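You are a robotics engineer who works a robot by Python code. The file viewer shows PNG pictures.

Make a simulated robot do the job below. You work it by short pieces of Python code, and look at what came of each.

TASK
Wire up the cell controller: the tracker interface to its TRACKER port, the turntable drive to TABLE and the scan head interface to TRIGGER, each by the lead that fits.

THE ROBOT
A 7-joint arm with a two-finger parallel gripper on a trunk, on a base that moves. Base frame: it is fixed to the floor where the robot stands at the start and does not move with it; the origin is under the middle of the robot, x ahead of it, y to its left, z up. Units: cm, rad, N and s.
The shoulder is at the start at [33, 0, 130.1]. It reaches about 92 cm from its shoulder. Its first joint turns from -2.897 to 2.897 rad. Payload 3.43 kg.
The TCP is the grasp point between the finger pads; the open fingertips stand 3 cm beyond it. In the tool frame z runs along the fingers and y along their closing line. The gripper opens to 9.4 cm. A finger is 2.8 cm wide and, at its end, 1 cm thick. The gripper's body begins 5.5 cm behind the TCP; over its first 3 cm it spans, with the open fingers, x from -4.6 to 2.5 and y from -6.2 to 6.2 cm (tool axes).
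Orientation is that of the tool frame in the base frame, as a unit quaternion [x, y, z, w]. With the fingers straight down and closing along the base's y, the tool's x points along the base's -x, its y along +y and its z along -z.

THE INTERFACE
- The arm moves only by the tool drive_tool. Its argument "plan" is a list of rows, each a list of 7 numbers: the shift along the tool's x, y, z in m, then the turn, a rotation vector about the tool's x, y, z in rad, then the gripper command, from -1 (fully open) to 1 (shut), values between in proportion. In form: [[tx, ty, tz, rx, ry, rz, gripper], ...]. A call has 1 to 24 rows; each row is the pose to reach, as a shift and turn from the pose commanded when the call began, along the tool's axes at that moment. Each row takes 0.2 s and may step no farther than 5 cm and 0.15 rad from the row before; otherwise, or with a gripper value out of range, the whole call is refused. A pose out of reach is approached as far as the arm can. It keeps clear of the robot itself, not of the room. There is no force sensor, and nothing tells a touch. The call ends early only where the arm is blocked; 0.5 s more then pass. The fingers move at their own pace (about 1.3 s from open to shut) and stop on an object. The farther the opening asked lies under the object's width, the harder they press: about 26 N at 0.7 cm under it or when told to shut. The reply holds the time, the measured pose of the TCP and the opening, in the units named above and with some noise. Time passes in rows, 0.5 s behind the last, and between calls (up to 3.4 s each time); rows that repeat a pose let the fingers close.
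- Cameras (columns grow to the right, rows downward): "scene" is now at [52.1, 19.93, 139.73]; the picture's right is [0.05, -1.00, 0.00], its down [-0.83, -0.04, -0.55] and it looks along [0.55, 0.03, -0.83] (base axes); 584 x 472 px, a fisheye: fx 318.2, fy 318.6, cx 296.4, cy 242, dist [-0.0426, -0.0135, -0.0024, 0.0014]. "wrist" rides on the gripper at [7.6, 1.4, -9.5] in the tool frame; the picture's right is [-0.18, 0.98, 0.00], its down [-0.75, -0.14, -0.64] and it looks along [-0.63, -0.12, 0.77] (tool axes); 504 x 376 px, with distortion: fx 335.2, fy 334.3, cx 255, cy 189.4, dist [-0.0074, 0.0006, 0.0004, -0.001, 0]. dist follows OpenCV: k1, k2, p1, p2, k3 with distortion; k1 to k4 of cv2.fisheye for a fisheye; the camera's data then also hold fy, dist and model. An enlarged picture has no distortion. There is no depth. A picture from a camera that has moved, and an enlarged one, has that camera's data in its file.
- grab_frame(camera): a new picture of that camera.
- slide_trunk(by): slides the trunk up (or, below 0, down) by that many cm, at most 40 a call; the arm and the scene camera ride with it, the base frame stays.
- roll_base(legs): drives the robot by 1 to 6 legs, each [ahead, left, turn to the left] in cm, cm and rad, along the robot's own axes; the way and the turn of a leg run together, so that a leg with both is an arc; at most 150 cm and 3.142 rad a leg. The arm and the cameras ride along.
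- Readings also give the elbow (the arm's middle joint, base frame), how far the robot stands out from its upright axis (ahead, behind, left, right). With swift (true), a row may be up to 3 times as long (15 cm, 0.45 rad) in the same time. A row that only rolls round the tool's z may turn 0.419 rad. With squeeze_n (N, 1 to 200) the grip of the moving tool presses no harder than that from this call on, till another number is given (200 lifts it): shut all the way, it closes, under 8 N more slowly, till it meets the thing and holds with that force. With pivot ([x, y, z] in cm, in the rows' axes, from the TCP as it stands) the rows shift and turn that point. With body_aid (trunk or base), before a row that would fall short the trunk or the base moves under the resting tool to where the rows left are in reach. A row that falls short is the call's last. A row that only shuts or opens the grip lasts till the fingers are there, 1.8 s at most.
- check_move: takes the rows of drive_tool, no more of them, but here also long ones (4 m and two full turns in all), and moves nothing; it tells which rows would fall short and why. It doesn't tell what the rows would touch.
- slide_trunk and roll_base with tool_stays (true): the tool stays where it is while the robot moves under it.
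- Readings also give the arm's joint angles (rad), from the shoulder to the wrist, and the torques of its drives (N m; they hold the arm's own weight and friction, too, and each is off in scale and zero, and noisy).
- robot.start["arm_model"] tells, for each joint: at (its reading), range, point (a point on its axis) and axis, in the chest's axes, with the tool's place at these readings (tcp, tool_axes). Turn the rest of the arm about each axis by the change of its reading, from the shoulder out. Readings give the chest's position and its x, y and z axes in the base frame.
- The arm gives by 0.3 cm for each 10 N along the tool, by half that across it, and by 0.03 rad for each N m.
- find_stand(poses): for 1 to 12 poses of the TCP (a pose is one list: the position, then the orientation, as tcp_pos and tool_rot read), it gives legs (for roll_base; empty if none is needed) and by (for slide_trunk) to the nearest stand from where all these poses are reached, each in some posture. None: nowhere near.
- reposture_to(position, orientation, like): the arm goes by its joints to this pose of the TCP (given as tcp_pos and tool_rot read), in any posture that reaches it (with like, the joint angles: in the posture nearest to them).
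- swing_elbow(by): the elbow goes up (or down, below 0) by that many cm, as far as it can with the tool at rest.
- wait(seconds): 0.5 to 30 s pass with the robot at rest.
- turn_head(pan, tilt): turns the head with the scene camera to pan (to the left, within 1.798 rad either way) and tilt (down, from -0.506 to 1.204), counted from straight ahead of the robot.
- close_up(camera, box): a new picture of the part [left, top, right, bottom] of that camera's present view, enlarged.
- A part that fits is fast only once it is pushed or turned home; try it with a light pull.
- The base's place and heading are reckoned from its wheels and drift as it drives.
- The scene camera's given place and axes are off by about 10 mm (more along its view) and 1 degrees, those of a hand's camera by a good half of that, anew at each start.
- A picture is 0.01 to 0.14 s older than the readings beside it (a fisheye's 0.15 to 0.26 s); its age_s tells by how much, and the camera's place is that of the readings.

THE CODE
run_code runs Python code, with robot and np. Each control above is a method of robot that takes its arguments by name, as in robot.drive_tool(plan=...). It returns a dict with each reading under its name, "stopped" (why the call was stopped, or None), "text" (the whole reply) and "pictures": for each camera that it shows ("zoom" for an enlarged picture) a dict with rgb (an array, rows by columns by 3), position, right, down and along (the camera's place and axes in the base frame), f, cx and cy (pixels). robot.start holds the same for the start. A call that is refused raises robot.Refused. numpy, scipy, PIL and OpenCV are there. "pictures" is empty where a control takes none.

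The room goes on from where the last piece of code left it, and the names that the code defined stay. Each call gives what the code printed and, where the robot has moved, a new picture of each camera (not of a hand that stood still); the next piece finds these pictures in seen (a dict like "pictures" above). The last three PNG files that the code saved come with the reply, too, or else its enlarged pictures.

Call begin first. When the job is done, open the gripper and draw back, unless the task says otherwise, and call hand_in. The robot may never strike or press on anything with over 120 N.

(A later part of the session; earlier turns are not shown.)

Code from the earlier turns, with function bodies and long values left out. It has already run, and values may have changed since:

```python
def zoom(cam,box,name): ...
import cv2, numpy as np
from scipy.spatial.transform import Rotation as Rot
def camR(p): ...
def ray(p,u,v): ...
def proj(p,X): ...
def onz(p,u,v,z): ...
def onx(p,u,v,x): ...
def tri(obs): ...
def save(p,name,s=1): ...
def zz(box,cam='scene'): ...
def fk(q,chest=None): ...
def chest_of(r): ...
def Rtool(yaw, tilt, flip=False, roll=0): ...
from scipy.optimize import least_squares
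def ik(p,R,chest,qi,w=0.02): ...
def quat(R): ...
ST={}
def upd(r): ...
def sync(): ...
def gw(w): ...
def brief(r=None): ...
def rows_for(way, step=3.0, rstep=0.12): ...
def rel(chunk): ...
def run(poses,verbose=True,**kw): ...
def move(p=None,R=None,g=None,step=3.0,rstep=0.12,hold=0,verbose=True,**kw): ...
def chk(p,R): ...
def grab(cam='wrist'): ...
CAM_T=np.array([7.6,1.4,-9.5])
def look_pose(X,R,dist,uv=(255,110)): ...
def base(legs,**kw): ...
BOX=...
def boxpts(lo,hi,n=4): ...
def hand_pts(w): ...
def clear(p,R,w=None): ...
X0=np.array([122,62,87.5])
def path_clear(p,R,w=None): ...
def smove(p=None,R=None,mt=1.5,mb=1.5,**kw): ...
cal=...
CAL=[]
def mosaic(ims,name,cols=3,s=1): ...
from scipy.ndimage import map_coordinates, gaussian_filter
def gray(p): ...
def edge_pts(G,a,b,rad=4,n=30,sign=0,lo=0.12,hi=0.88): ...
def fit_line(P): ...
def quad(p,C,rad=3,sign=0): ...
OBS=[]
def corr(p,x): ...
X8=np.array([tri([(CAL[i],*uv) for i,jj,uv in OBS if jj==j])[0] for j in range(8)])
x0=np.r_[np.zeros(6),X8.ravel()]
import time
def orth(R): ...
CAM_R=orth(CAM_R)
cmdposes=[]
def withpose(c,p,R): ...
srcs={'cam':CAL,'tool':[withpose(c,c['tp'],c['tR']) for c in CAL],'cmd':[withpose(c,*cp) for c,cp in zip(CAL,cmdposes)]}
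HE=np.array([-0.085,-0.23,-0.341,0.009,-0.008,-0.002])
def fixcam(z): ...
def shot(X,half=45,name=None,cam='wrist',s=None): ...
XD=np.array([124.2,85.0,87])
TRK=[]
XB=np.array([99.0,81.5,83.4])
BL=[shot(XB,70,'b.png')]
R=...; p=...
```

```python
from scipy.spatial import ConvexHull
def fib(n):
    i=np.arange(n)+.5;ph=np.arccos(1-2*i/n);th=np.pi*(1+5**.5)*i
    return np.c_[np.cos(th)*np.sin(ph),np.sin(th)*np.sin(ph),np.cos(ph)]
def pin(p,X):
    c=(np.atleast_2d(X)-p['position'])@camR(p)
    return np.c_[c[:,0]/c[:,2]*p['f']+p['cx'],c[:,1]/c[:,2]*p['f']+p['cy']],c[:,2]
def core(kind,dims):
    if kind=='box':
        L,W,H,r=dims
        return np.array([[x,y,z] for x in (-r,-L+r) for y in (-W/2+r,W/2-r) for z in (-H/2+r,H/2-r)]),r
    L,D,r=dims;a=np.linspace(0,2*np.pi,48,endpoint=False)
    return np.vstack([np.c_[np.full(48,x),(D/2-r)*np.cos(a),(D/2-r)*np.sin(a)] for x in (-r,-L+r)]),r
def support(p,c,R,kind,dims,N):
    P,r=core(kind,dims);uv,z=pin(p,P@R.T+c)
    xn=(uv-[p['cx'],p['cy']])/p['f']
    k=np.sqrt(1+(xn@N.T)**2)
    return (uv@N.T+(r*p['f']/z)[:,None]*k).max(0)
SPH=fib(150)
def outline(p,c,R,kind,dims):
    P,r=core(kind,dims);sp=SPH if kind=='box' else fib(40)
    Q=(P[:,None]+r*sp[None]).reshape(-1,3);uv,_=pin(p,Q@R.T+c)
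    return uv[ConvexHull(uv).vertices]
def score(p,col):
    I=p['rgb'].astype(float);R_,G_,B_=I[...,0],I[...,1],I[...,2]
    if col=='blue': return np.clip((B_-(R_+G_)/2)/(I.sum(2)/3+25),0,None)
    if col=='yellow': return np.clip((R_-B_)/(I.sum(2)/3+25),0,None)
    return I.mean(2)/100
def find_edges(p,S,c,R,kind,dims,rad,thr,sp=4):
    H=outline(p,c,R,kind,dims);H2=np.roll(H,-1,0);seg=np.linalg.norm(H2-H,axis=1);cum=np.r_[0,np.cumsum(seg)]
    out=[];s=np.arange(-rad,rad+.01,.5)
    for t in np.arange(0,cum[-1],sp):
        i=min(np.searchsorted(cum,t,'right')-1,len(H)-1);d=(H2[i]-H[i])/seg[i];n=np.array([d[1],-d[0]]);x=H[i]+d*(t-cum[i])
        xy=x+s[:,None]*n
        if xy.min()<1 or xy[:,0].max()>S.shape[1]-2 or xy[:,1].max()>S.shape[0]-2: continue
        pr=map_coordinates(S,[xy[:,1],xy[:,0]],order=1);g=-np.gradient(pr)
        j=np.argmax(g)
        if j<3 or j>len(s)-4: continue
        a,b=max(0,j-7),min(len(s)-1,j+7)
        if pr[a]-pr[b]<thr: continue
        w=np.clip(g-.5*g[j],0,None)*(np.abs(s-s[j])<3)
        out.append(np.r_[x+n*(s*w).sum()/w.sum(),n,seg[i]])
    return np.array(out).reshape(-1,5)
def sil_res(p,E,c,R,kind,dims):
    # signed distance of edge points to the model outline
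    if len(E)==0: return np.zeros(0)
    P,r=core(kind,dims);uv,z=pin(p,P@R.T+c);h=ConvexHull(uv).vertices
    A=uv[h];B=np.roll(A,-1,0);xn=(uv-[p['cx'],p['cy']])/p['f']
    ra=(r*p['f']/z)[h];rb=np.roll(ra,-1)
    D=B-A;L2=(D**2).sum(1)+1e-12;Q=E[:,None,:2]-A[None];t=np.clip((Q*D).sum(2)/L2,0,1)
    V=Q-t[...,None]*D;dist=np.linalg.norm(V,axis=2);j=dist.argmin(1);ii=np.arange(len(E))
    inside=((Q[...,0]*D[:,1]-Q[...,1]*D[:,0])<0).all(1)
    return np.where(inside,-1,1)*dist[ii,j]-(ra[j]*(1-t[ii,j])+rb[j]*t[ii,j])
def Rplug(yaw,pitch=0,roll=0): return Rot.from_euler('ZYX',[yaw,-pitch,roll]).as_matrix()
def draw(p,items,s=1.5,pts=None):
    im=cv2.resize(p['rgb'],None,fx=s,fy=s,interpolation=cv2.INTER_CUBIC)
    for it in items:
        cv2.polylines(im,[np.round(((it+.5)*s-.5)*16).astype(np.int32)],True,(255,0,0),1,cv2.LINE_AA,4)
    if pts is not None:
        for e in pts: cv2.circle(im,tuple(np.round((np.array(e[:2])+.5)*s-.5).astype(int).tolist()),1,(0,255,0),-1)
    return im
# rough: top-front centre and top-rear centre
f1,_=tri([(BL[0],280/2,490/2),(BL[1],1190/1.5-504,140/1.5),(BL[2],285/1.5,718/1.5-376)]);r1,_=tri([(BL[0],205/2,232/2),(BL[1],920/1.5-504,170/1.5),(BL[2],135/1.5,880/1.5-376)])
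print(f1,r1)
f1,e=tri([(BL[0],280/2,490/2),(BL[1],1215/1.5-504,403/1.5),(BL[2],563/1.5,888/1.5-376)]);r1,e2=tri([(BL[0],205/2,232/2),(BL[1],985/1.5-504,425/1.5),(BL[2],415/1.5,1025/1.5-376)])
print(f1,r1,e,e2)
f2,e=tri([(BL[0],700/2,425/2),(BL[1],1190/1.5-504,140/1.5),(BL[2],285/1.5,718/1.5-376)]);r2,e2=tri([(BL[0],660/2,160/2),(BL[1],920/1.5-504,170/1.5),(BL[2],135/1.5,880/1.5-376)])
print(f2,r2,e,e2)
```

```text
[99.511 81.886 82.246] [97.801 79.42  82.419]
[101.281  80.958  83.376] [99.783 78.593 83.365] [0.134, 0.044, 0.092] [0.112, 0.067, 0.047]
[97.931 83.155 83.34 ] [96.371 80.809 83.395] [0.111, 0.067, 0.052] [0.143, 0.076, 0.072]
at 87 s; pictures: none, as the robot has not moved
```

```python
def fit_plugs(views,col,kind,dims,plugs,fitdims=False,radii=(14,8,5,4),thr=0.12,free=(0,1,2,3),sig=(0.03,0.001),verbose=True,mask=None):
    # plugs: rows x,y,z,yaw,pitch,roll
    plugs=np.array(plugs,float).reshape(-1,6);dims=np.array(dims,float);S=[score(v,col) for v in views];nv=len(views)
    dv=np.zeros((nv,6));free=list(free);npl=len(plugs);nf=len(free)
    def unpack(x):
        P=plugs.copy();P[:,free]=x[:npl*nf].reshape(npl,nf);k=npl*nf
        d=x[k:k+len(dims)] if fitdims else dims;k+=len(dims) if fitdims else 0
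        V=np.zeros((nv,6))
        if nv>1: V[:,:3]=x[k:].reshape(nv,3)
        return P,d,V
    x=np.r_[plugs[:,free].ravel(),dims if fitdims else [],np.zeros(3*nv if nv>1 else 0)]
    for rad in radii:
        P,d,V=unpack(x);cs=[corr(v,V[i]) for i,v in enumerate(views)]
        E=[[find_edges(cs[i],S[i],pl[:3],Rplug(*pl[3:]),kind,d,rad,thr) for pl in P] for i in range(nv)]
        if mask is not None: E=[[e[mask(i,e)] if len(e) else e for e in EE] for i,EE in enumerate(E)]
        fs=max(rad/6,0.7)
        def res(x):
            P,d,V=unpack(x);out=[]
            for i,v in enumerate(views):
                c=corr(v,V[i])
                for j,pl in enumerate(P):
                    e=sil_res(c,E[i][j],pl[:3],Rplug(*pl[3:]),kind,d)/fs
                    out.append(0.35*np.sign(e)*np.sqrt(np.log1p(e**2)))
            return np.r_[np.concatenate(out),V[:,:3].ravel()/sig[0]]
        s=least_squares(res,x,x_scale=0.05,max_nfev=25);x=s.x
    P,d,V=unpack(x);cs=[corr(v,V[i]) for i,v in enumerate(views)]
    ims=[draw(cs[i],[outline(cs[i],pl[:3],Rplug(*pl[3:]),kind,d) for pl in P],pts=np.vstack(E[i])) for i in range(nv)]
    if verbose:
        e=np.concatenate([sil_res(cs[i],E[i][j],pl[:3],Rplug(*pl[3:]),kind,d) for i in range(nv) for j,pl in enumerate(P)])
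        print('plugs',P,'dims',d,'med',np.median(np.abs(e)).round(2),'n',len(e),'view shifts',V[:,:3].round(2).tolist())
    return P,d,cs,ims
t0=time.time()
P,dB,csB,ims=fit_plugs(BL,'blue','box',[3.0,1.2,1.5,.15],[[101.3,81.0,82.65,1.0,0,0],[97.95,83.2,82.65,1.0,0,0]],fitdims=True,radii=(20,14,8,5,4))
print(time.time()-t0); mosaic(ims[:4],'a.png',2); mosaic(ims[4:],'b.png',2)
```

```text
plugs [[101.361  81.022  82.678   1.003   0.      0.   ]
 [ 97.974  83.21   82.687   1.003   0.      0.   ]] dims [3.001 1.315 1.592 0.22 ] med 0.25 n 1314 view shifts [[0.07, -0.07, 0.02], [0.06, 0.04, 0.01], [0.09, 0.01, 0.02], [0.02, -0.0, -0.03], [0.02, -0.02, -0.02], [0.04, 0.01, -0.0]]
11.698411226272583
at 87 s; pictures: a.png, b.png
```

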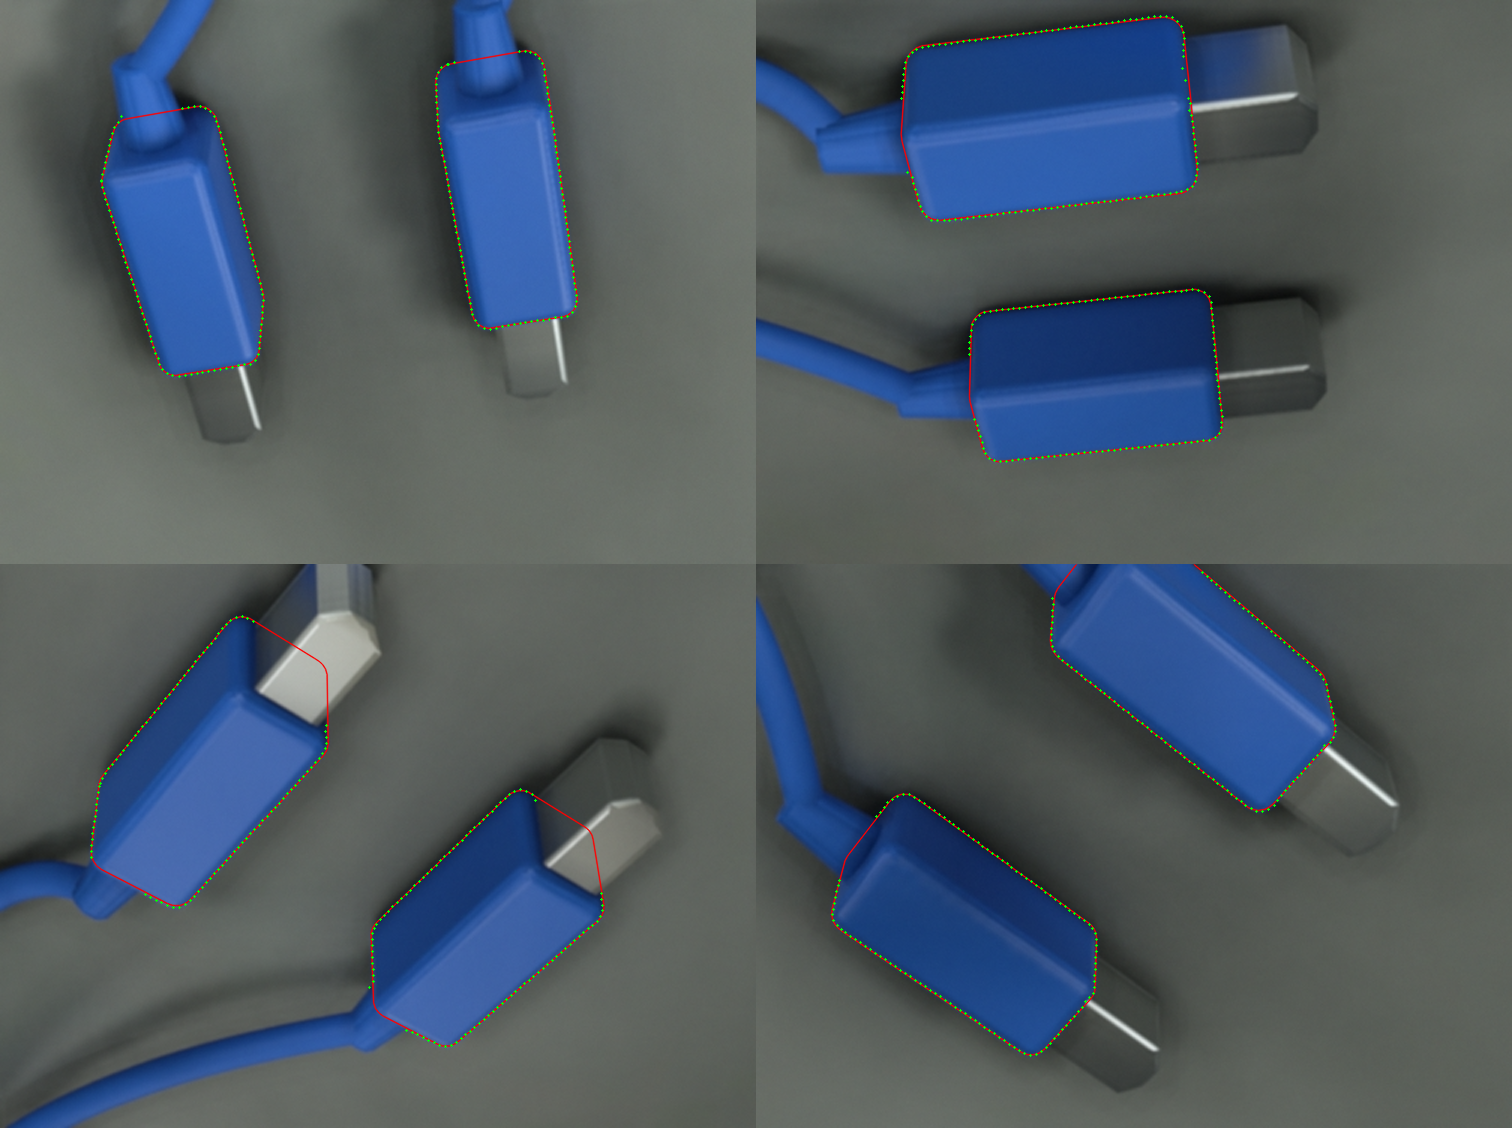

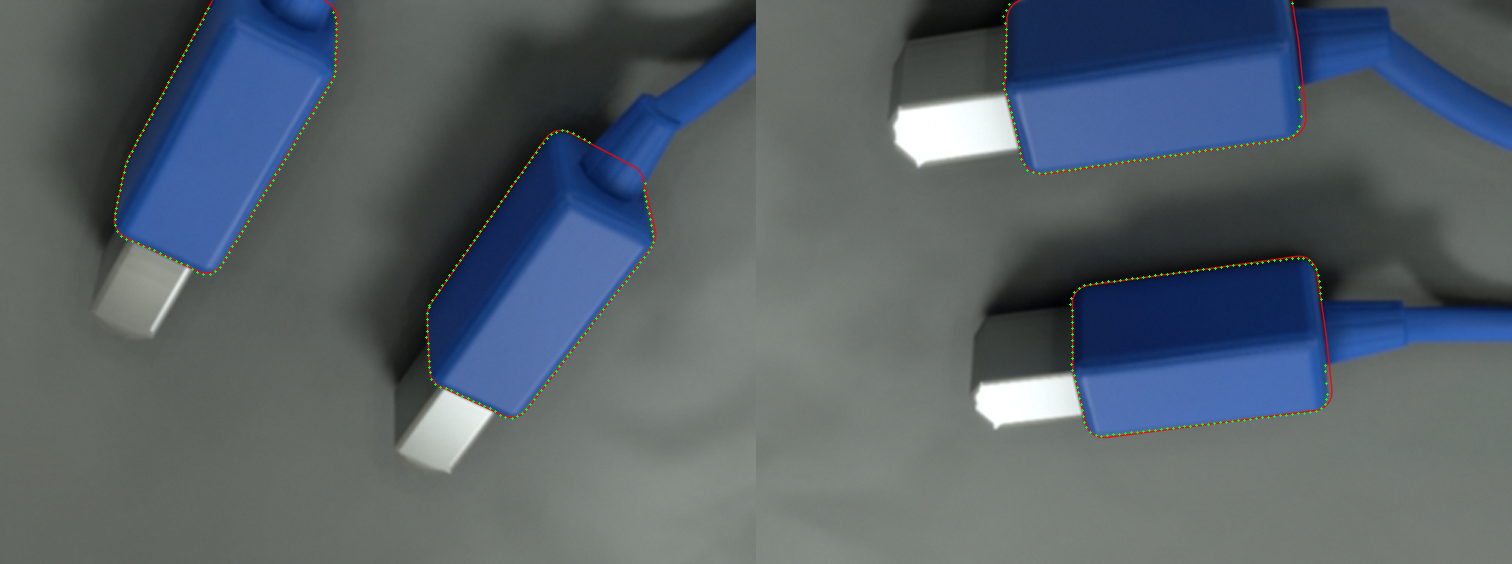

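```python
man2=[None,[(564,40),(830,84),(851,250),(558,215)],[(60,534),(266,432),(283,608),(56,700)],[(542,488),(806,439),(818,583),(515,633)]]
OB2=[]
for i,m in enumerate(man2):
    if m is None: continue
    a=quad(TRK[i],np.array(m)-[i%2*504,i//2*376],sign=1)
    for j,uv in enumerate(a): OB2.append((i,j,uv))
X4=np.array([tri([(TRK[i],*uv) for i,jj,uv in OB2 if jj==j])[0] for j in range(4)]);print(X4)
SB_=[score(v,'blue') for v in BL]
EB=[[find_edges(csB[i],SB_[i],pl[:3],Rplug(*pl[3:]),'box',dB,4,.12)[::3] for pl in P] for i in range(6)]
def cam_of(v,he,dv):
    R=v['cR']@Rot.from_rotvec(dv[3:]).as_matrix()
    return corr(withpose(v,v['cp']+dv[:3],R),he)
NV=10+4+6
def res(x):
    he=x[:6];X=x[6:30].reshape(8,3);Y=x[30:42].reshape(4,3);PP=x[42:50].reshape(2,4);d=x[50:54];V=x[54:].reshape(NV,6)
    c1=[cam_of(v,he,V[i]) for i,v in enumerate(CAL)];c2=[cam_of(v,he,V[10+i]) for i,v in enumerate(TRK)];c3=[cam_of(v,he,V[14+i]) for i,v in enumerate(BL)]
    o=[(pin(c1[i],X[j])[0][0]-uv)/.3 for i,j,uv in OBS]+[(pin(c2[i],Y[j])[0][0]-uv)/.3 for i,j,uv in OB2]
    for i in range(6):
        for j in range(2):
            e=sil_res(c3[i],EB[i][j],PP[j,:3],Rplug(PP[j,3]),'box',d)/.7;o.append(.7*np.sign(e)*np.sqrt(np.log1p(e**2)))
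    o+=[V[:,:3].ravel()/.025,V[:,3:].ravel()/.0012,he[:3]/.4,he[3:]/.008]
    return np.concatenate(o)
xx=np.r_[HE,X8.ravel(),X4.ravel(),P[:,:4].ravel(),dB,np.zeros(NV*6)]
sc=np.r_[[.05]*3,[.002]*3,[.05]*48,np.tile([.03]*3+[.001]*3,NV)]
s=least_squares(res,xx,x_scale=sc,max_nfev=20);x=s.x
cov=np.linalg.inv(s.jac.T@s.jac)
np.set_printoptions(precision=4)
print(x[:6],np.sqrt(np.diag(cov))[:6]);np.set_printoptions(precision=3)
print(x[6:42].reshape(-1,3));print(x[42:50].reshape(2,4),x[50:54]);V=x[54:].reshape(NV,6);print(V.std(0)*1000, np.sqrt((s.fun**2).mean()))
JC=x.copy()
```

```text
[[122.99   80.734  85.052]
 [122.867  86.319  85.   ]
 [122.883  86.328  89.17 ]
 [123.002  80.736  89.217]]
[ 0.0341 -0.129  -0.4657  0.0125 -0.0115  0.0016] [0.0352 0.0448 0.0767 0.0011 0.0017 0.002 ]
[[121.785  55.67   84.972]
 [121.663  61.313  84.959]
 [121.671  61.314  89.206]
 [121.793  55.667  89.218]
 [121.654  61.684  84.96 ]
 [121.525  67.334  84.953]
 [121.531  67.34   89.199]
 [121.661  61.688  89.206]
 [122.98   80.758  85.034]
 [122.87   86.38   85.006]
 [122.883  86.383  89.213]
 [122.989  80.761  89.239]]
[[101.356  81.032  82.694   0.998]
 [ 97.963  83.246  82.707   0.999]] [3.018 1.325 1.606 0.225]
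[24.172 16.838 23.325  0.832  0.551  0.828] 0.45874638767761305
at 87 s; pictures: none, as the robot has not moved
```

```python
HE=JC[:6].copy(); V=JC[54:].reshape(NV,6)
c1=[cam_of(v,HE,V[i]) for i,v in enumerate(CAL)];c2=[cam_of(v,HE,V[10+i]) for i,v in enumerate(TRK)];c3=[cam_of(v,HE,V[14+i]) for i,v in enumerate(BL)]
LAB={'TRACKER':JC[6:18].reshape(4,3),'OFFICE':JC[18:30].reshape(4,3),'DATA':JC[30:42].reshape(4,3)}
def labframe(C):
    c=C.mean(0);ey=(C[1]-C[0]+C[2]-C[3]);ey/=np.linalg.norm(ey);ez=(C[3]-C[0]+C[2]-C[1]);ez-=ey*(ez@ey);ez/=np.linalg.norm(ez)
    return c,np.c_[np.cross(ey,ez),ey,ez]
def rectify(p,c,R,half=(3.2,2.5),res=0.01):
    ys=np.arange(half[0],-half[0],-res);zs=np.arange(half[1],-half[1],-res)
    Y,Z=np.meshgrid(ys,zs);X=c+Y[...,None]*R[:,1]+Z[...,None]*R[:,2]
    uv,_=pin(p,X.reshape(-1,3));uv=uv.reshape(*Y.shape,2).astype(np.float32)
    return cv2.remap(p['rgb'],uv[...,0],uv[...,1],cv2.INTER_CUBIC),ys,zs
ims=[]
for nm,cs in (('TRACKER',[c1[9],c1[3],c1[6]]),('DATA',c2[1:])):
    c,R=labframe(LAB[nm])
    for p in cs:
        im,ys,zs=rectify(p,c,R);ims.append(im);G=im.mean(2)
        sub=G[240:390,220:420];th=sub.min()*0.5+0.5*np.median(sub[:5])*0.6
        m=sub<(np.percentile(sub,5)+0.3*(np.median(sub[:5])-np.percentile(sub,5)))
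        yy,xx_=np.nonzero(m);print(nm,'centre',ys[220]-xx_.mean()*.01,zs[240]-yy.mean()*.01,'size',m.sum(1).max()*.01,m.sum(0).max()*.01)
    print(c,R[:,0])
mosaic(ims,'a.png',3,.8)
PB=JC[42:50].reshape(2,4)
def tongue(p,c,R,l,w,h):
    A=np.array([[0,-w/2,h/2],[l,-w/2,h/2],[l,w/2,h/2],[0,w/2,h/2]]);B=A*[1,1,-1]
    f=lambda Q:pin(p,Q@R.T+c)[0]
    return [f(A),f(B),f(np.array([A[1],B[1],B[2],A[2]]))]
ims=[draw(c3[i],sum([tongue(c3[i],pl[:3],Rplug(pl[3]),1.4,0.85,1.17) for pl in PB],[])) for i in (1,2,4,5)]
mosaic(ims,'b.png',2)
```

```text
TRACKER centre -0.008551169722651908 -0.7090759642308223 size 1.28 0.88
TRACKER centre -0.005046089257961572 -0.700198959569174 size 1.27 0.87
TRACKER centre -0.0011208372977644654 -0.7285670789723561 size 1.27 0.85
[121.728  58.491  87.089] [ 1.     0.022 -0.002]
DATA centre 0.016117678909892685 -0.7215522064795085 size 1.28 0.88
DATA centre -0.012811507396268462 -0.7220945639349702 size 1.28 0.88
DATA centre 0.00043848523287903785 -0.7352708824061819 size 1.29 0.87
[122.93   83.57   87.123] [ 1.     0.019 -0.003]
at 87 s; pictures: a.png, b.png
```

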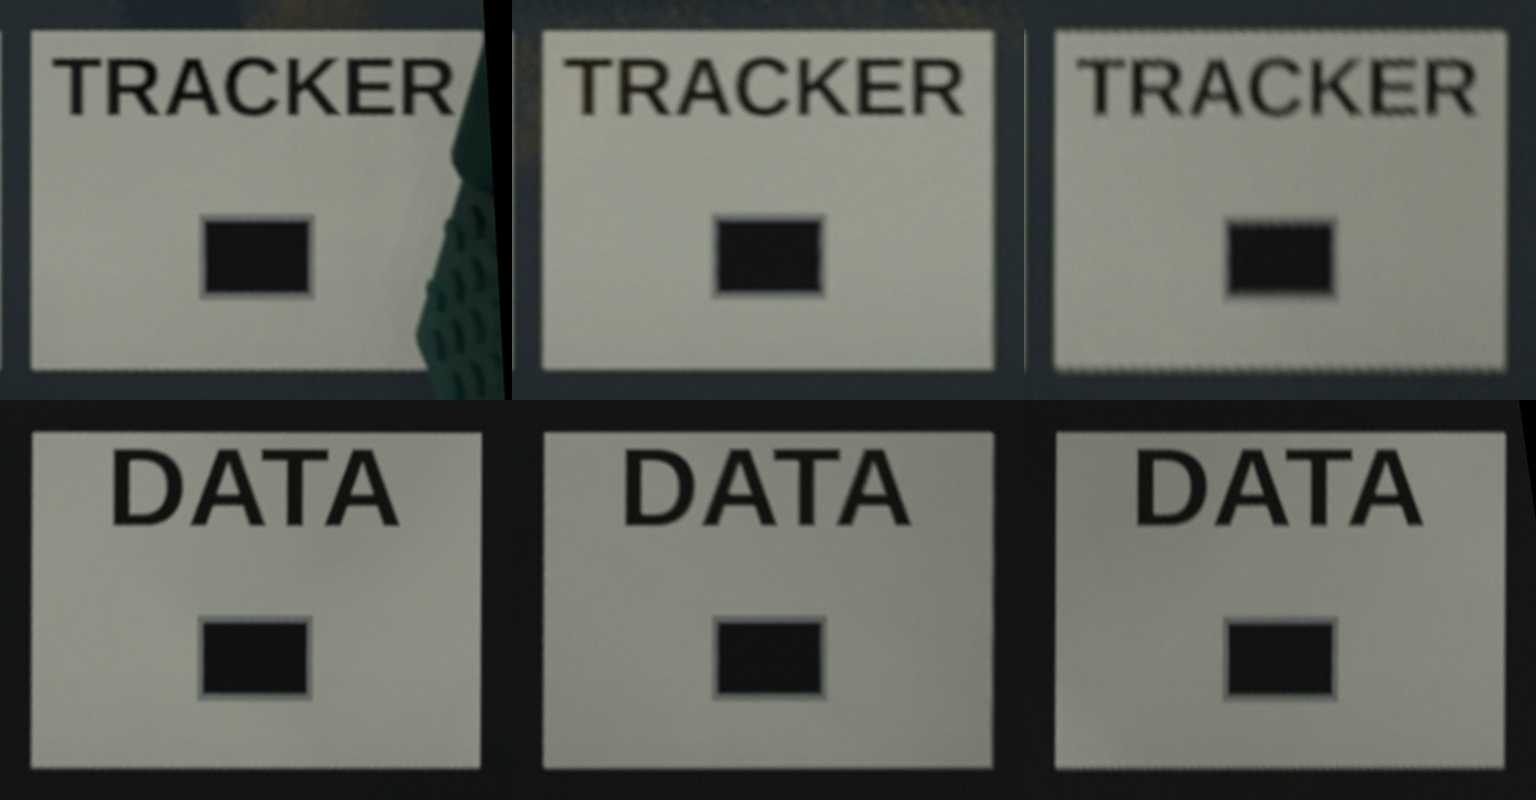

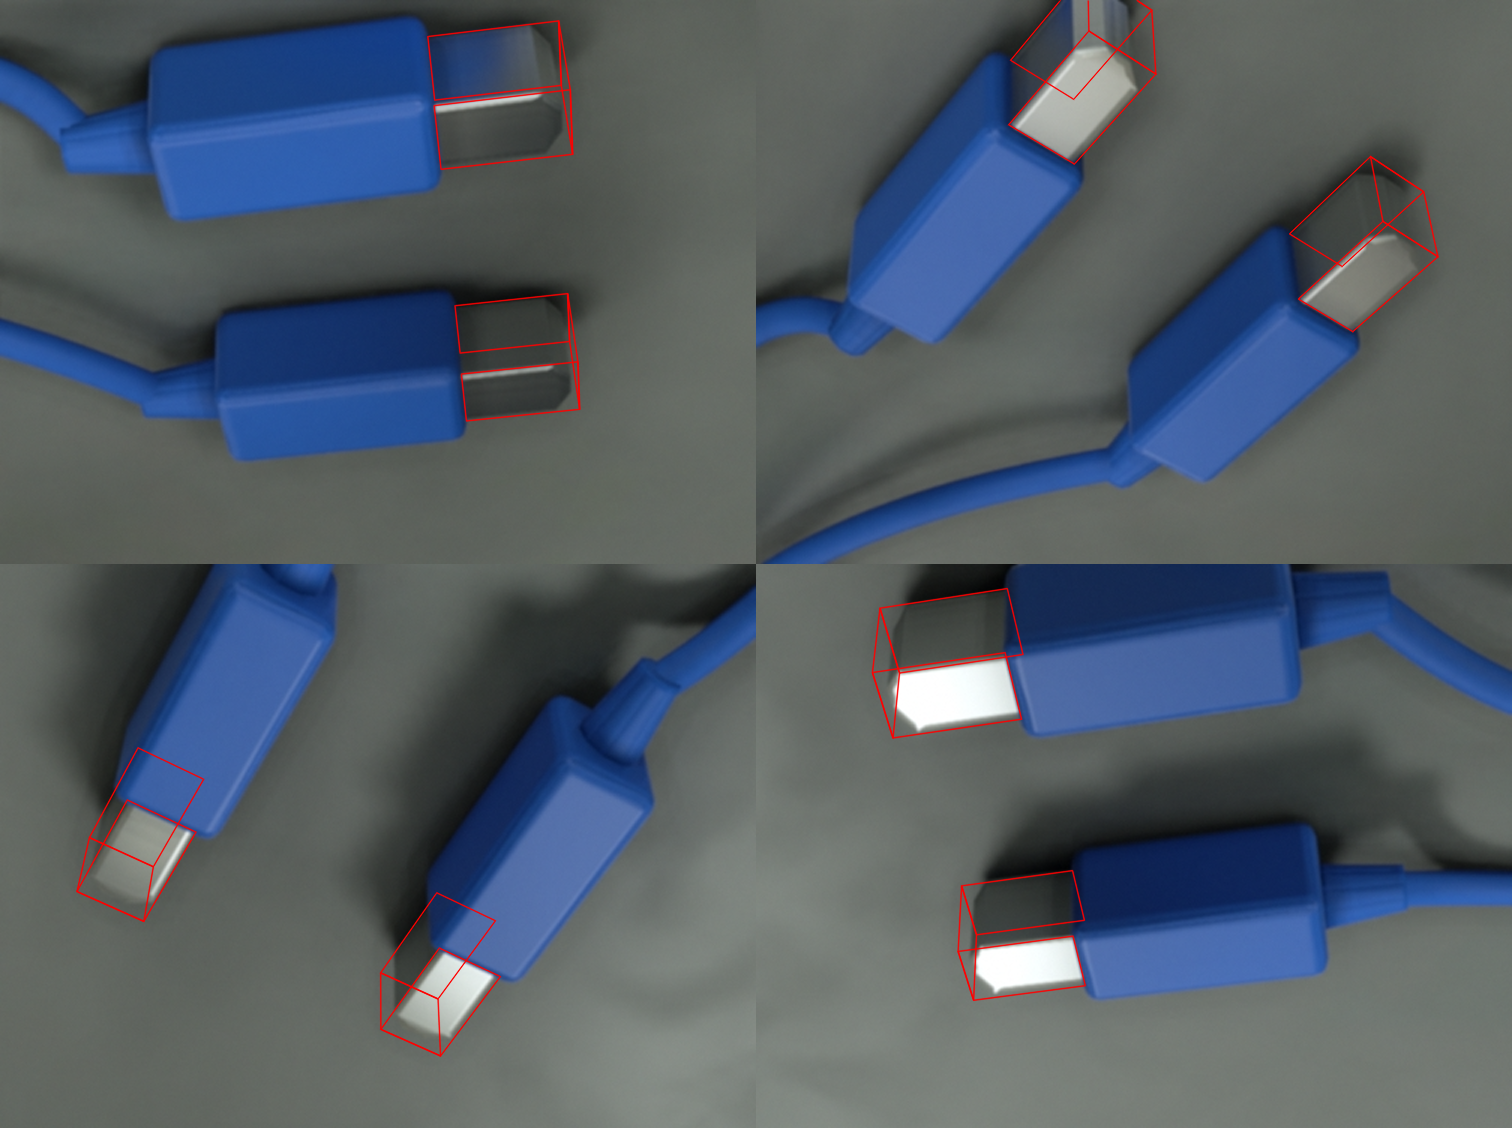

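```python
TZ=81.9
PORT={}
for nm in ('TRACKER','DATA'):
    c,R=labframe(LAB[nm]); PORT[nm]=c-0.71*R[:,2]
print(PORT)
BOX['ctl']=([121.5,34,80],[138,69,96]);BOX['trk']=([122.8,75,80],[137,92,94])
smove([97,80,92],Rtool(1.0,0),hold=2)
def fing_lines(z,w):
    out=[]
    for sgn in (1,-1):
        A=np.array([[1.4,sgn*w/2,-1],[1.4,sgn*w/2,3],[-1.4,sgn*w/2,3],[-1.4,sgn*w/2,-1]]);B=np.array([[1.4,sgn*w/2,3],[1.4,sgn*(w/2+1),3],[1.4,sgn*(w/2+1),1],[1.4,sgn*w/2,1]])
        out+=[pin(z,Q@z['cR'].T+z['cp'])[0] for Q in (A,B)]
    return out
ims=[]
for sgn in (-1,1):
    z=shot(ST['cp']+ST['cR']@[0,sgn*4.9,2.5],60); ims.append(draw(z,fing_lines(z,9.38)))
mosaic(ims,'a.png',2)
```

```text
{'TRACKER': array([121.727,  58.489,  86.379]), 'DATA': array([122.929,  83.567,  86.413])}
t 90.4 p [97.06, 79.92, 91.78] cmd [97. 80. 92.] dR [-0.     0.004 -0.001] w 9.38 q [0.511, 1.283, -1.918, 2.07, 1.152, -1.421, 0.628] stop None
at 90 s; pictures: scene, wrist, a.png
```

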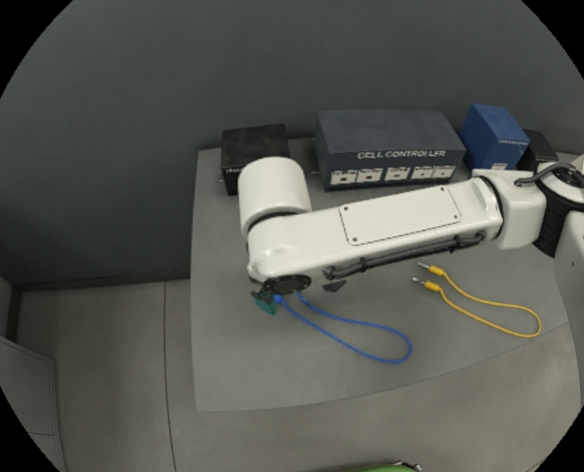

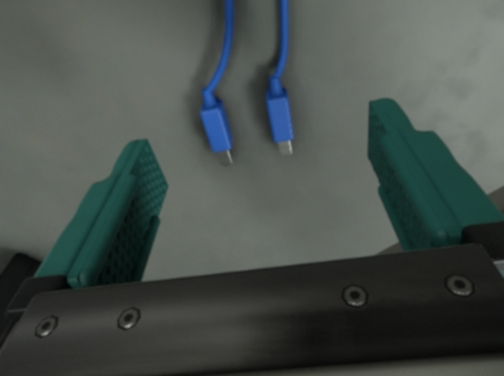

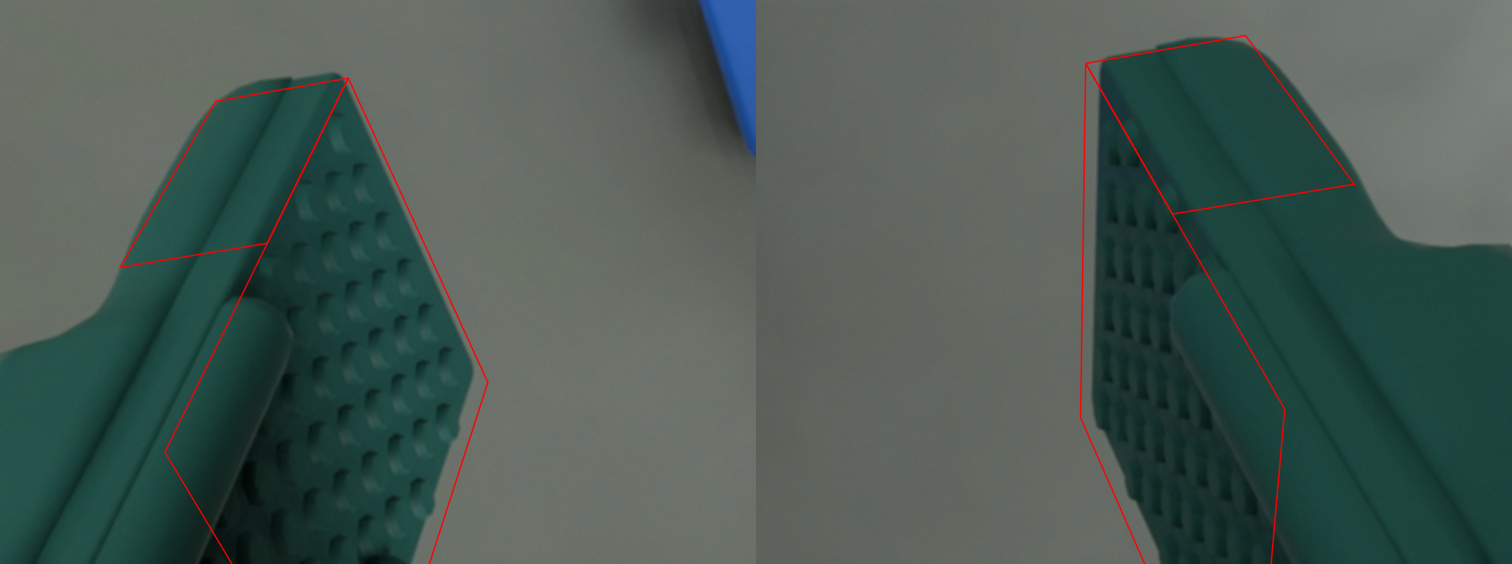

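```python
def tip_path(pl,W,side,back,path,w=9.38):
    # side=+1: left finger pushes to the right; -1: right finger pushes to the left
    yaw=pl[3];f=np.array([np.cos(yaw),np.sin(yaw),0]);l=np.array([-np.sin(yaw),np.cos(yaw),0])
    base=np.array([pl[0],pl[1],TZ])-back*f+side*(W/2-w/2)*l
    return [base-side*u*l+[0,0,v+3.0] for u,v in path],Rtool(yaw,0)
pathB=[(-0.35,0.7),(-0.03,0.75),(0.176,1.11),(0.43,1.41),(0.74,1.63),(1.075,1.755),(1.42,1.80),(1.6,1.85)]
pts_,R=tip_path(PB[0],1.3,1,1.6,pathB)
smove(pts_[0]+[0,0,3],R); move(pts_[0],R,step=1,hold=1)
z=shot(PB[0,:3]-[0.8,1.3,0],70,'a.png')
```

```text
t 91.4 p [103.44, 77.6, 88.66] cmd [103.59  77.69  88.6 ] dR [-0.     0.004  0.004] w 9.38 q [0.492, 1.265, -1.918, 1.826, 1.182, -1.332, 0.421] stop None
t 92.3 p [103.48, 77.6, 85.63] cmd [103.59  77.69  85.6 ] dR [-0.002  0.004  0.003] w 9.38 q [0.48, 1.216, -1.95, 1.766, 1.136, -1.297, 0.401] stop None
at 92 s; pictures: scene, wrist, a.png
```

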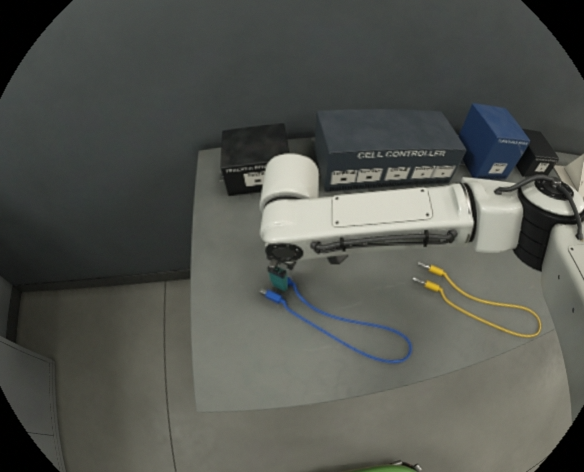

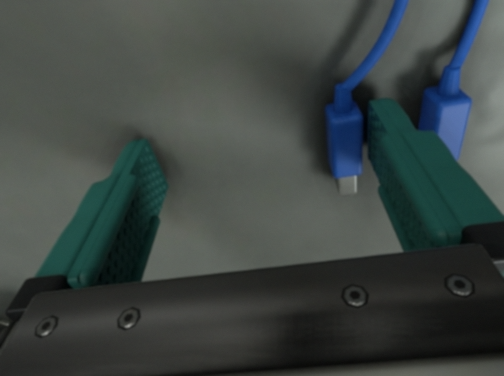

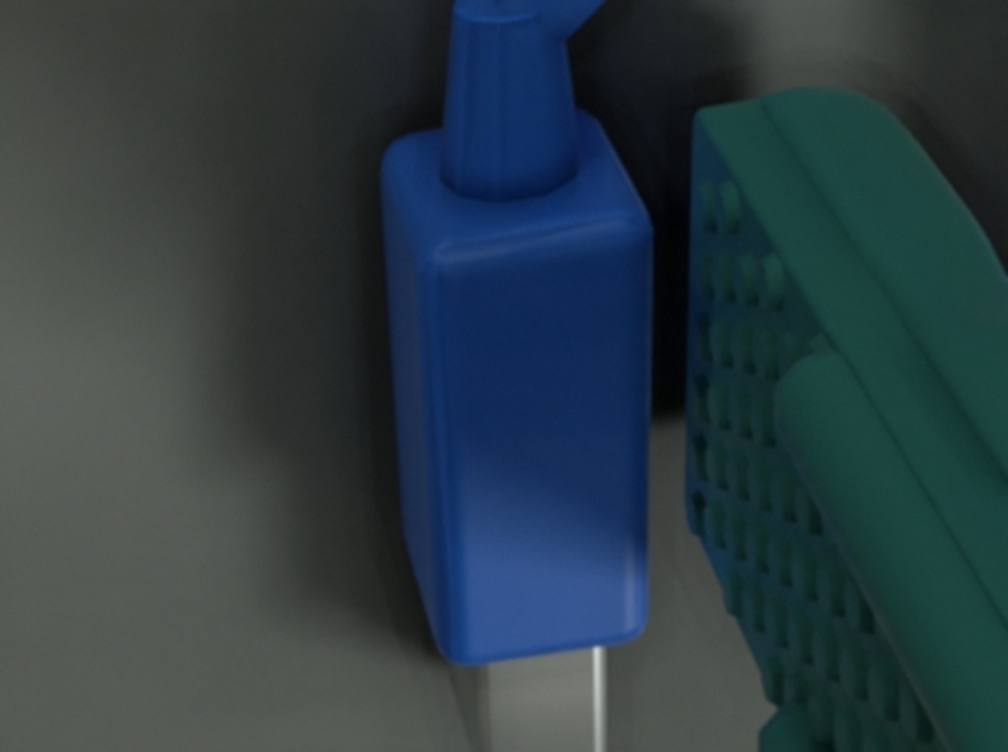

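```python
run(rows_for([(p,R,-1) for p in pts_[1:]],step=0.25)+[(pts_[-1],R,-1)]*2)
z=shot(PB[0,:3]-[0.0,1.8,0],70,'a.png')
```

```text
t 95.4 p [105.24, 76.52, 86.7] cmd [105.23  76.63  86.75] dR [-0.002  0.004  0.003] w 9.38 q [0.487, 1.244, -1.93, 1.742, 1.176, -1.295, 0.356] stop None
at 95 s; pictures: scene, wrist, a.png
```

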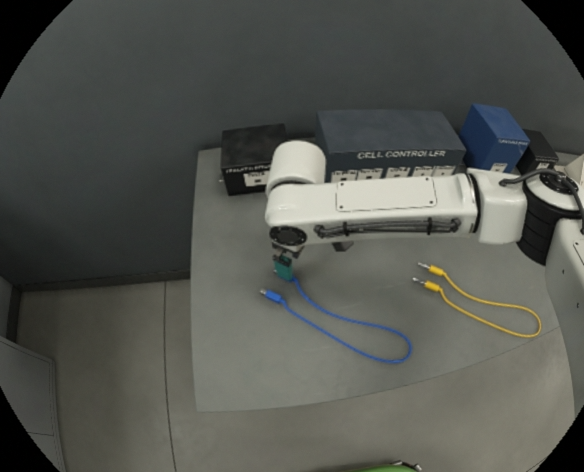

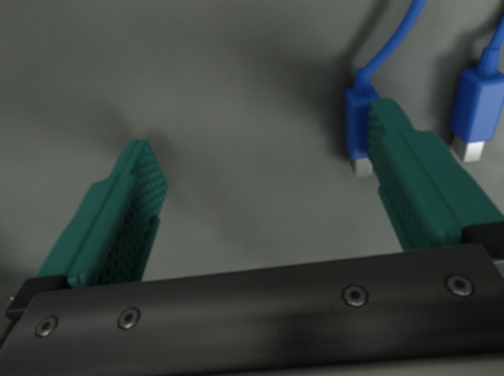

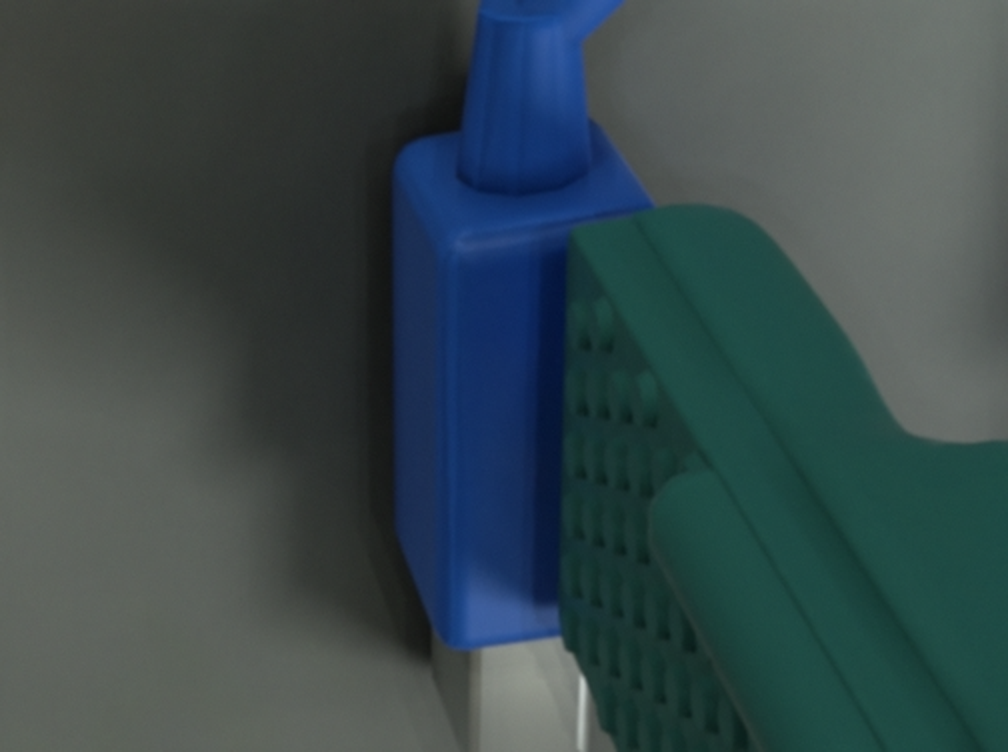

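```python
dB=JC[50:54].copy()
move(ST['cp']+[0,0,3],step=1.5)
def survey(X,views,half=70):
    out=[]
    for yaw,t,d,uv in views:
        R=Rtool(yaw,t); p=look_pose(X,R,d,uv); smove(p,R,hold=2,rstep=0.14,verbose=False); out.append(shot(X,half))
    return out
XB=np.array([99.2,80.7,82.7])
vs=survey(XB,[(0.4,0,20,(255,130)),(1.4,0,20,(255,130))],80)
P,_,cs,ims=fit_plugs(vs,'blue','box',dB,[[102.0,80.6,82.7,1.0,0,0],[97.96,83.25,82.7,1.0,0,0]],radii=(25,14,8,5,4))
mosaic(ims,'a.png',2)
def Rroll(yaw,roll,tilt=0): return Rtool(yaw,tilt,roll=roll)
R=Rroll(1.0,-0.92);print(R)
p=np.array([102,79,83.2])-3*R[:,2]
print(ik(p,R,chest_of(ST['r']),ST['q']),clear(p,R,1.3)); chk(p+[0,0,3],R)
```

```text
t 96.3 p [105.13, 76.53, 89.8] cmd [105.23  76.63  89.75] dR [0.001 0.003 0.003] w 9.38 q [0.504, 1.281, -1.89, 1.801, 1.208, -1.342, 0.374] stop None
plugs [[102.204  80.565  82.655   0.982   0.      0.   ]
 [ 97.972  83.328  82.687   1.002   0.      0.   ]] dims [3.018 1.325 1.606 0.225] med 0.23 n 430 view shifts [[-0.01, 0.01, 0.01], [0.02, 0.0, -0.0]]
[[-0.54  -0.51   0.669]
 [-0.841  0.327 -0.43 ]
 [ 0.    -0.796 -0.606]]
(array([ 0.164,  1.129, -2.282,  1.789,  0.402, -1.852,  1.019]), np.float64(2.358502965781212e-05)) {'fing': (-0.09, 17.85), 'body': (2.23, 21.14), 'cam': (5.34, 31.61)}
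every row is in reach
at 100 s; pictures: scene, wrist, a.png
```

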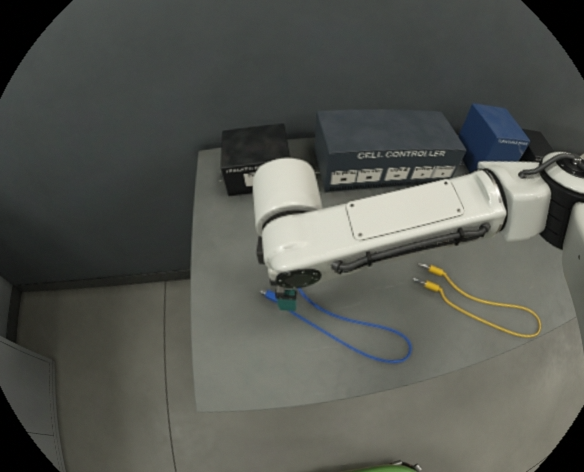

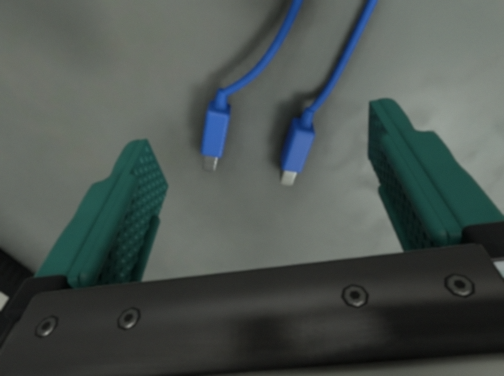

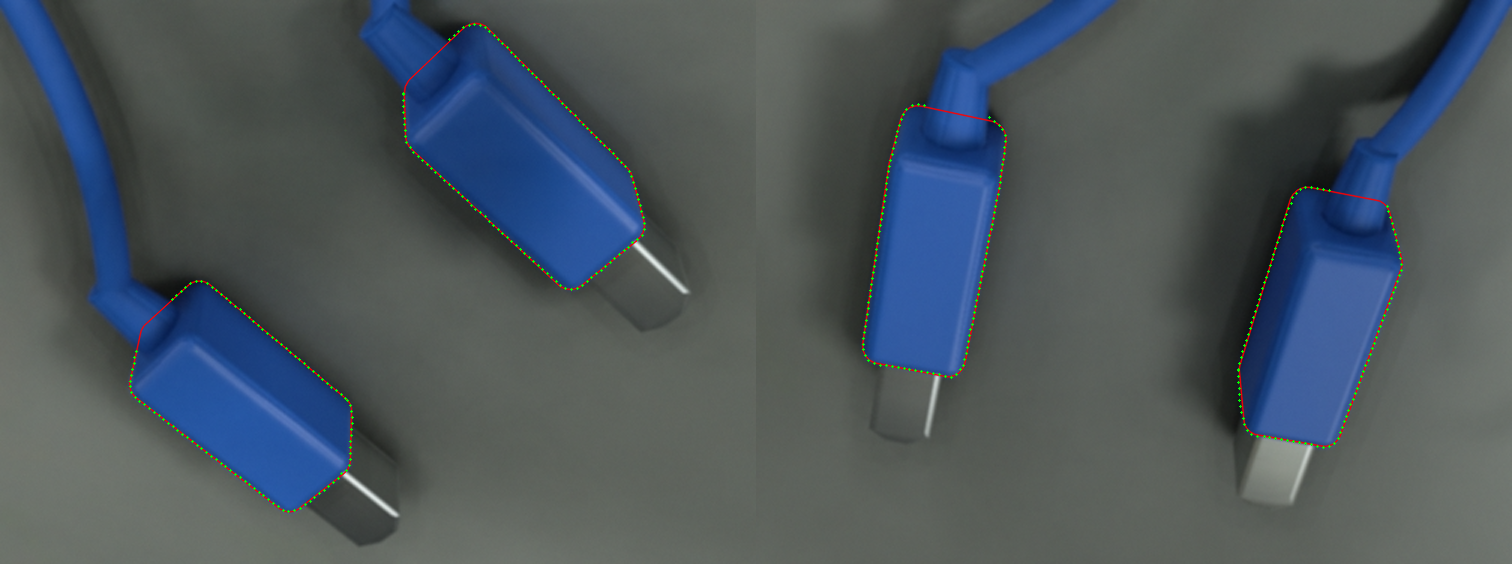

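```python
def fl(yaw): return np.array([np.cos(yaw),np.sin(yaw),0]),np.array([-np.sin(yaw),np.cos(yaw),0])
def grip(g,n=8,**kw):
    return run([(ST['cp'],ST['cR'],g)]*n,**kw)
pl=P[0];f,l=fl(pl[3]);R=Rtool(pl[3],0)
pg=np.array([pl[0],pl[1],TZ+1.1+3])-1.5*f
smove(pg+[0,0,2.5],R,g=gw(2.5),hold=4)
move(pg,R,step=1,hold=1)
grip(1,6,squeeze_n=10)
z1=shot(pg-[0,0,3],60)
move(pg+[0,0,1.2],R,step=.6)
z2=shot(ST['cp']-[0,0,3],60)
mosaic([z1,z2],'a.png',2,1.5)
```

```text
t 101.6 p [101.32, 79.28, 88.54] cmd [101.37  79.32  88.5 ] dR [-0.001  0.002 -0.001] w 2.52 q [0.478, 1.255, -1.937, 1.883, 1.147, -1.342, 0.522] stop None
t 102.6 p [101.35, 79.27, 85.94] cmd [101.37  79.32  86.  ] dR [-0.001  0.002 -0.001] w 2.52 q [0.468, 1.215, -1.963, 1.833, 1.112, -1.312, 0.503] stop None
t 104.7 p [101.33, 79.3, 85.98] cmd [101.37  79.32  86.  ] dR [-0.002  0.004 -0.001] w 1.24 q [0.464, 1.23, -1.97, 1.836, 1.124, -1.302, 0.51] stop None
t 105.4 p [101.36, 79.15, 87.2] cmd [101.37  79.32  87.2 ] dR [-0.002  0.004 -0.001] w 1.24 q [0.473, 1.244, -1.955, 1.859, 1.136, -1.319, 0.513] stop None
at 105 s; pictures: scene, wrist, a.png
```

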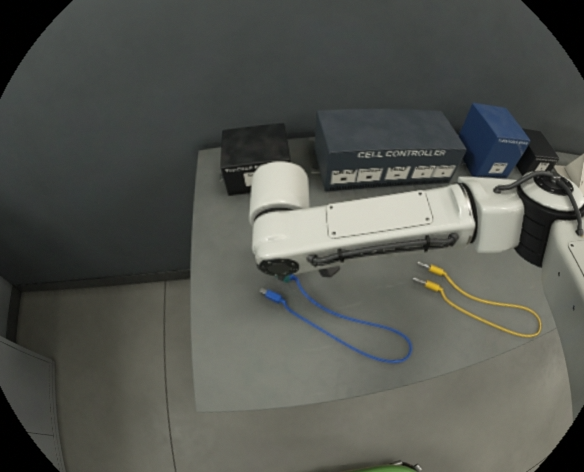

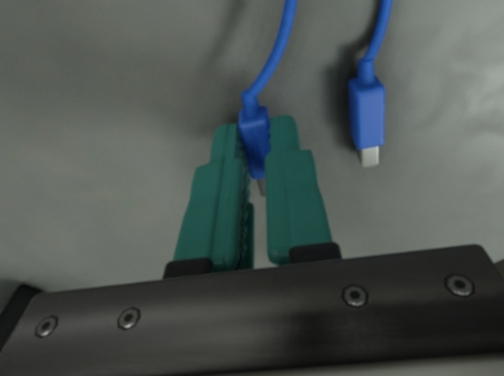

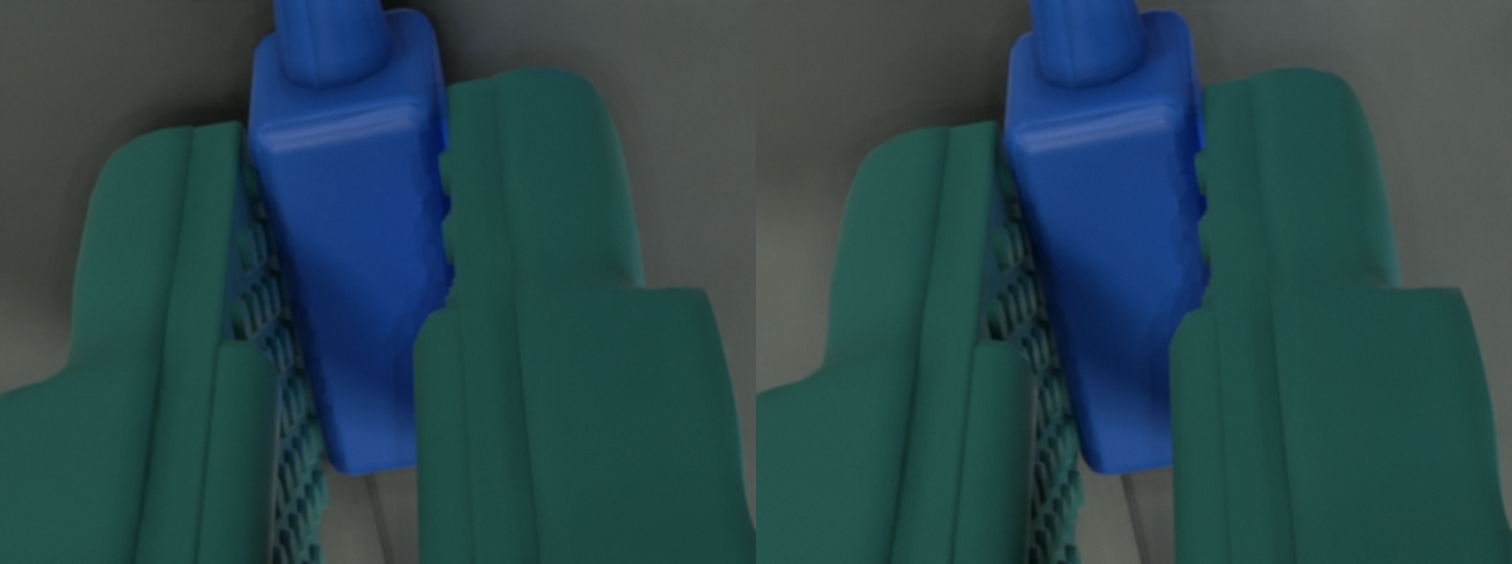

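```python
def pivot_rows(piv_tool,P1,R1,g,rstep=0.07,step=1.0):
    piv=np.array(piv_tool,float);P0=ST['cp']+ST['cR']@piv;R0=ST['cR'];rv=Rot.from_matrix(R0.T@R1).as_rotvec()
    n=max(1,int(np.ceil(max(np.linalg.norm(rv)/rstep,np.linalg.norm(P1-P0)/step))));out=[]
    for i in range(1,n+1):
        Ri=R0@Rot.from_rotvec(rv*i/n).as_matrix();out.append((P0+(P1-P0)*i/n-Ri@piv,Ri,g))
    return out
piv=np.array([0,0.65,4.1]);P0=ST['cp']+ST['cR']@piv
R1=Rroll(pl[3],-0.91);P1=P0-3.5*l
run(pivot_rows(piv,P1,R1,1))
p=ST['cp'].copy();p[2]=TZ+3.15;print(clear(p,R1,1.24))
move(p,R1,step=.4,hold=2);print(ST['tq'])
z1=shot(ST['cp']+ST['cR']@[0,0,3],60,'a.png')
z2=shot(ST['cp']+ST['cR']@[0,0,3],30,'b.png','scene')
```

```text
t 108.4 p [101.3, 79.21, 86.2] cmd [101.38  79.31  86.13] dR [ 0.     0.003 -0.001] w 1.24 q [0.154, 1.218, -2.311, 1.819, 0.494, -1.81, 1.07] stop None
{'fing': (-0.05, 16.49), 'body': (2.34, 19.64), 'cam': (5.45, 30.18)}
t 109.5 p [101.2, 79.31, 85.21] cmd [101.38  79.31  85.05] dR [-0.003  0.    -0.002] w 1.24 q [0.148, 1.201, -2.32, 1.792, 0.485, -1.798, 1.072] stop None
[ 0.08 15.77  6.35  1.94 -0.97 -0.2  -0.03]
at 110 s; pictures: scene, wrist, a.png, b.png
```

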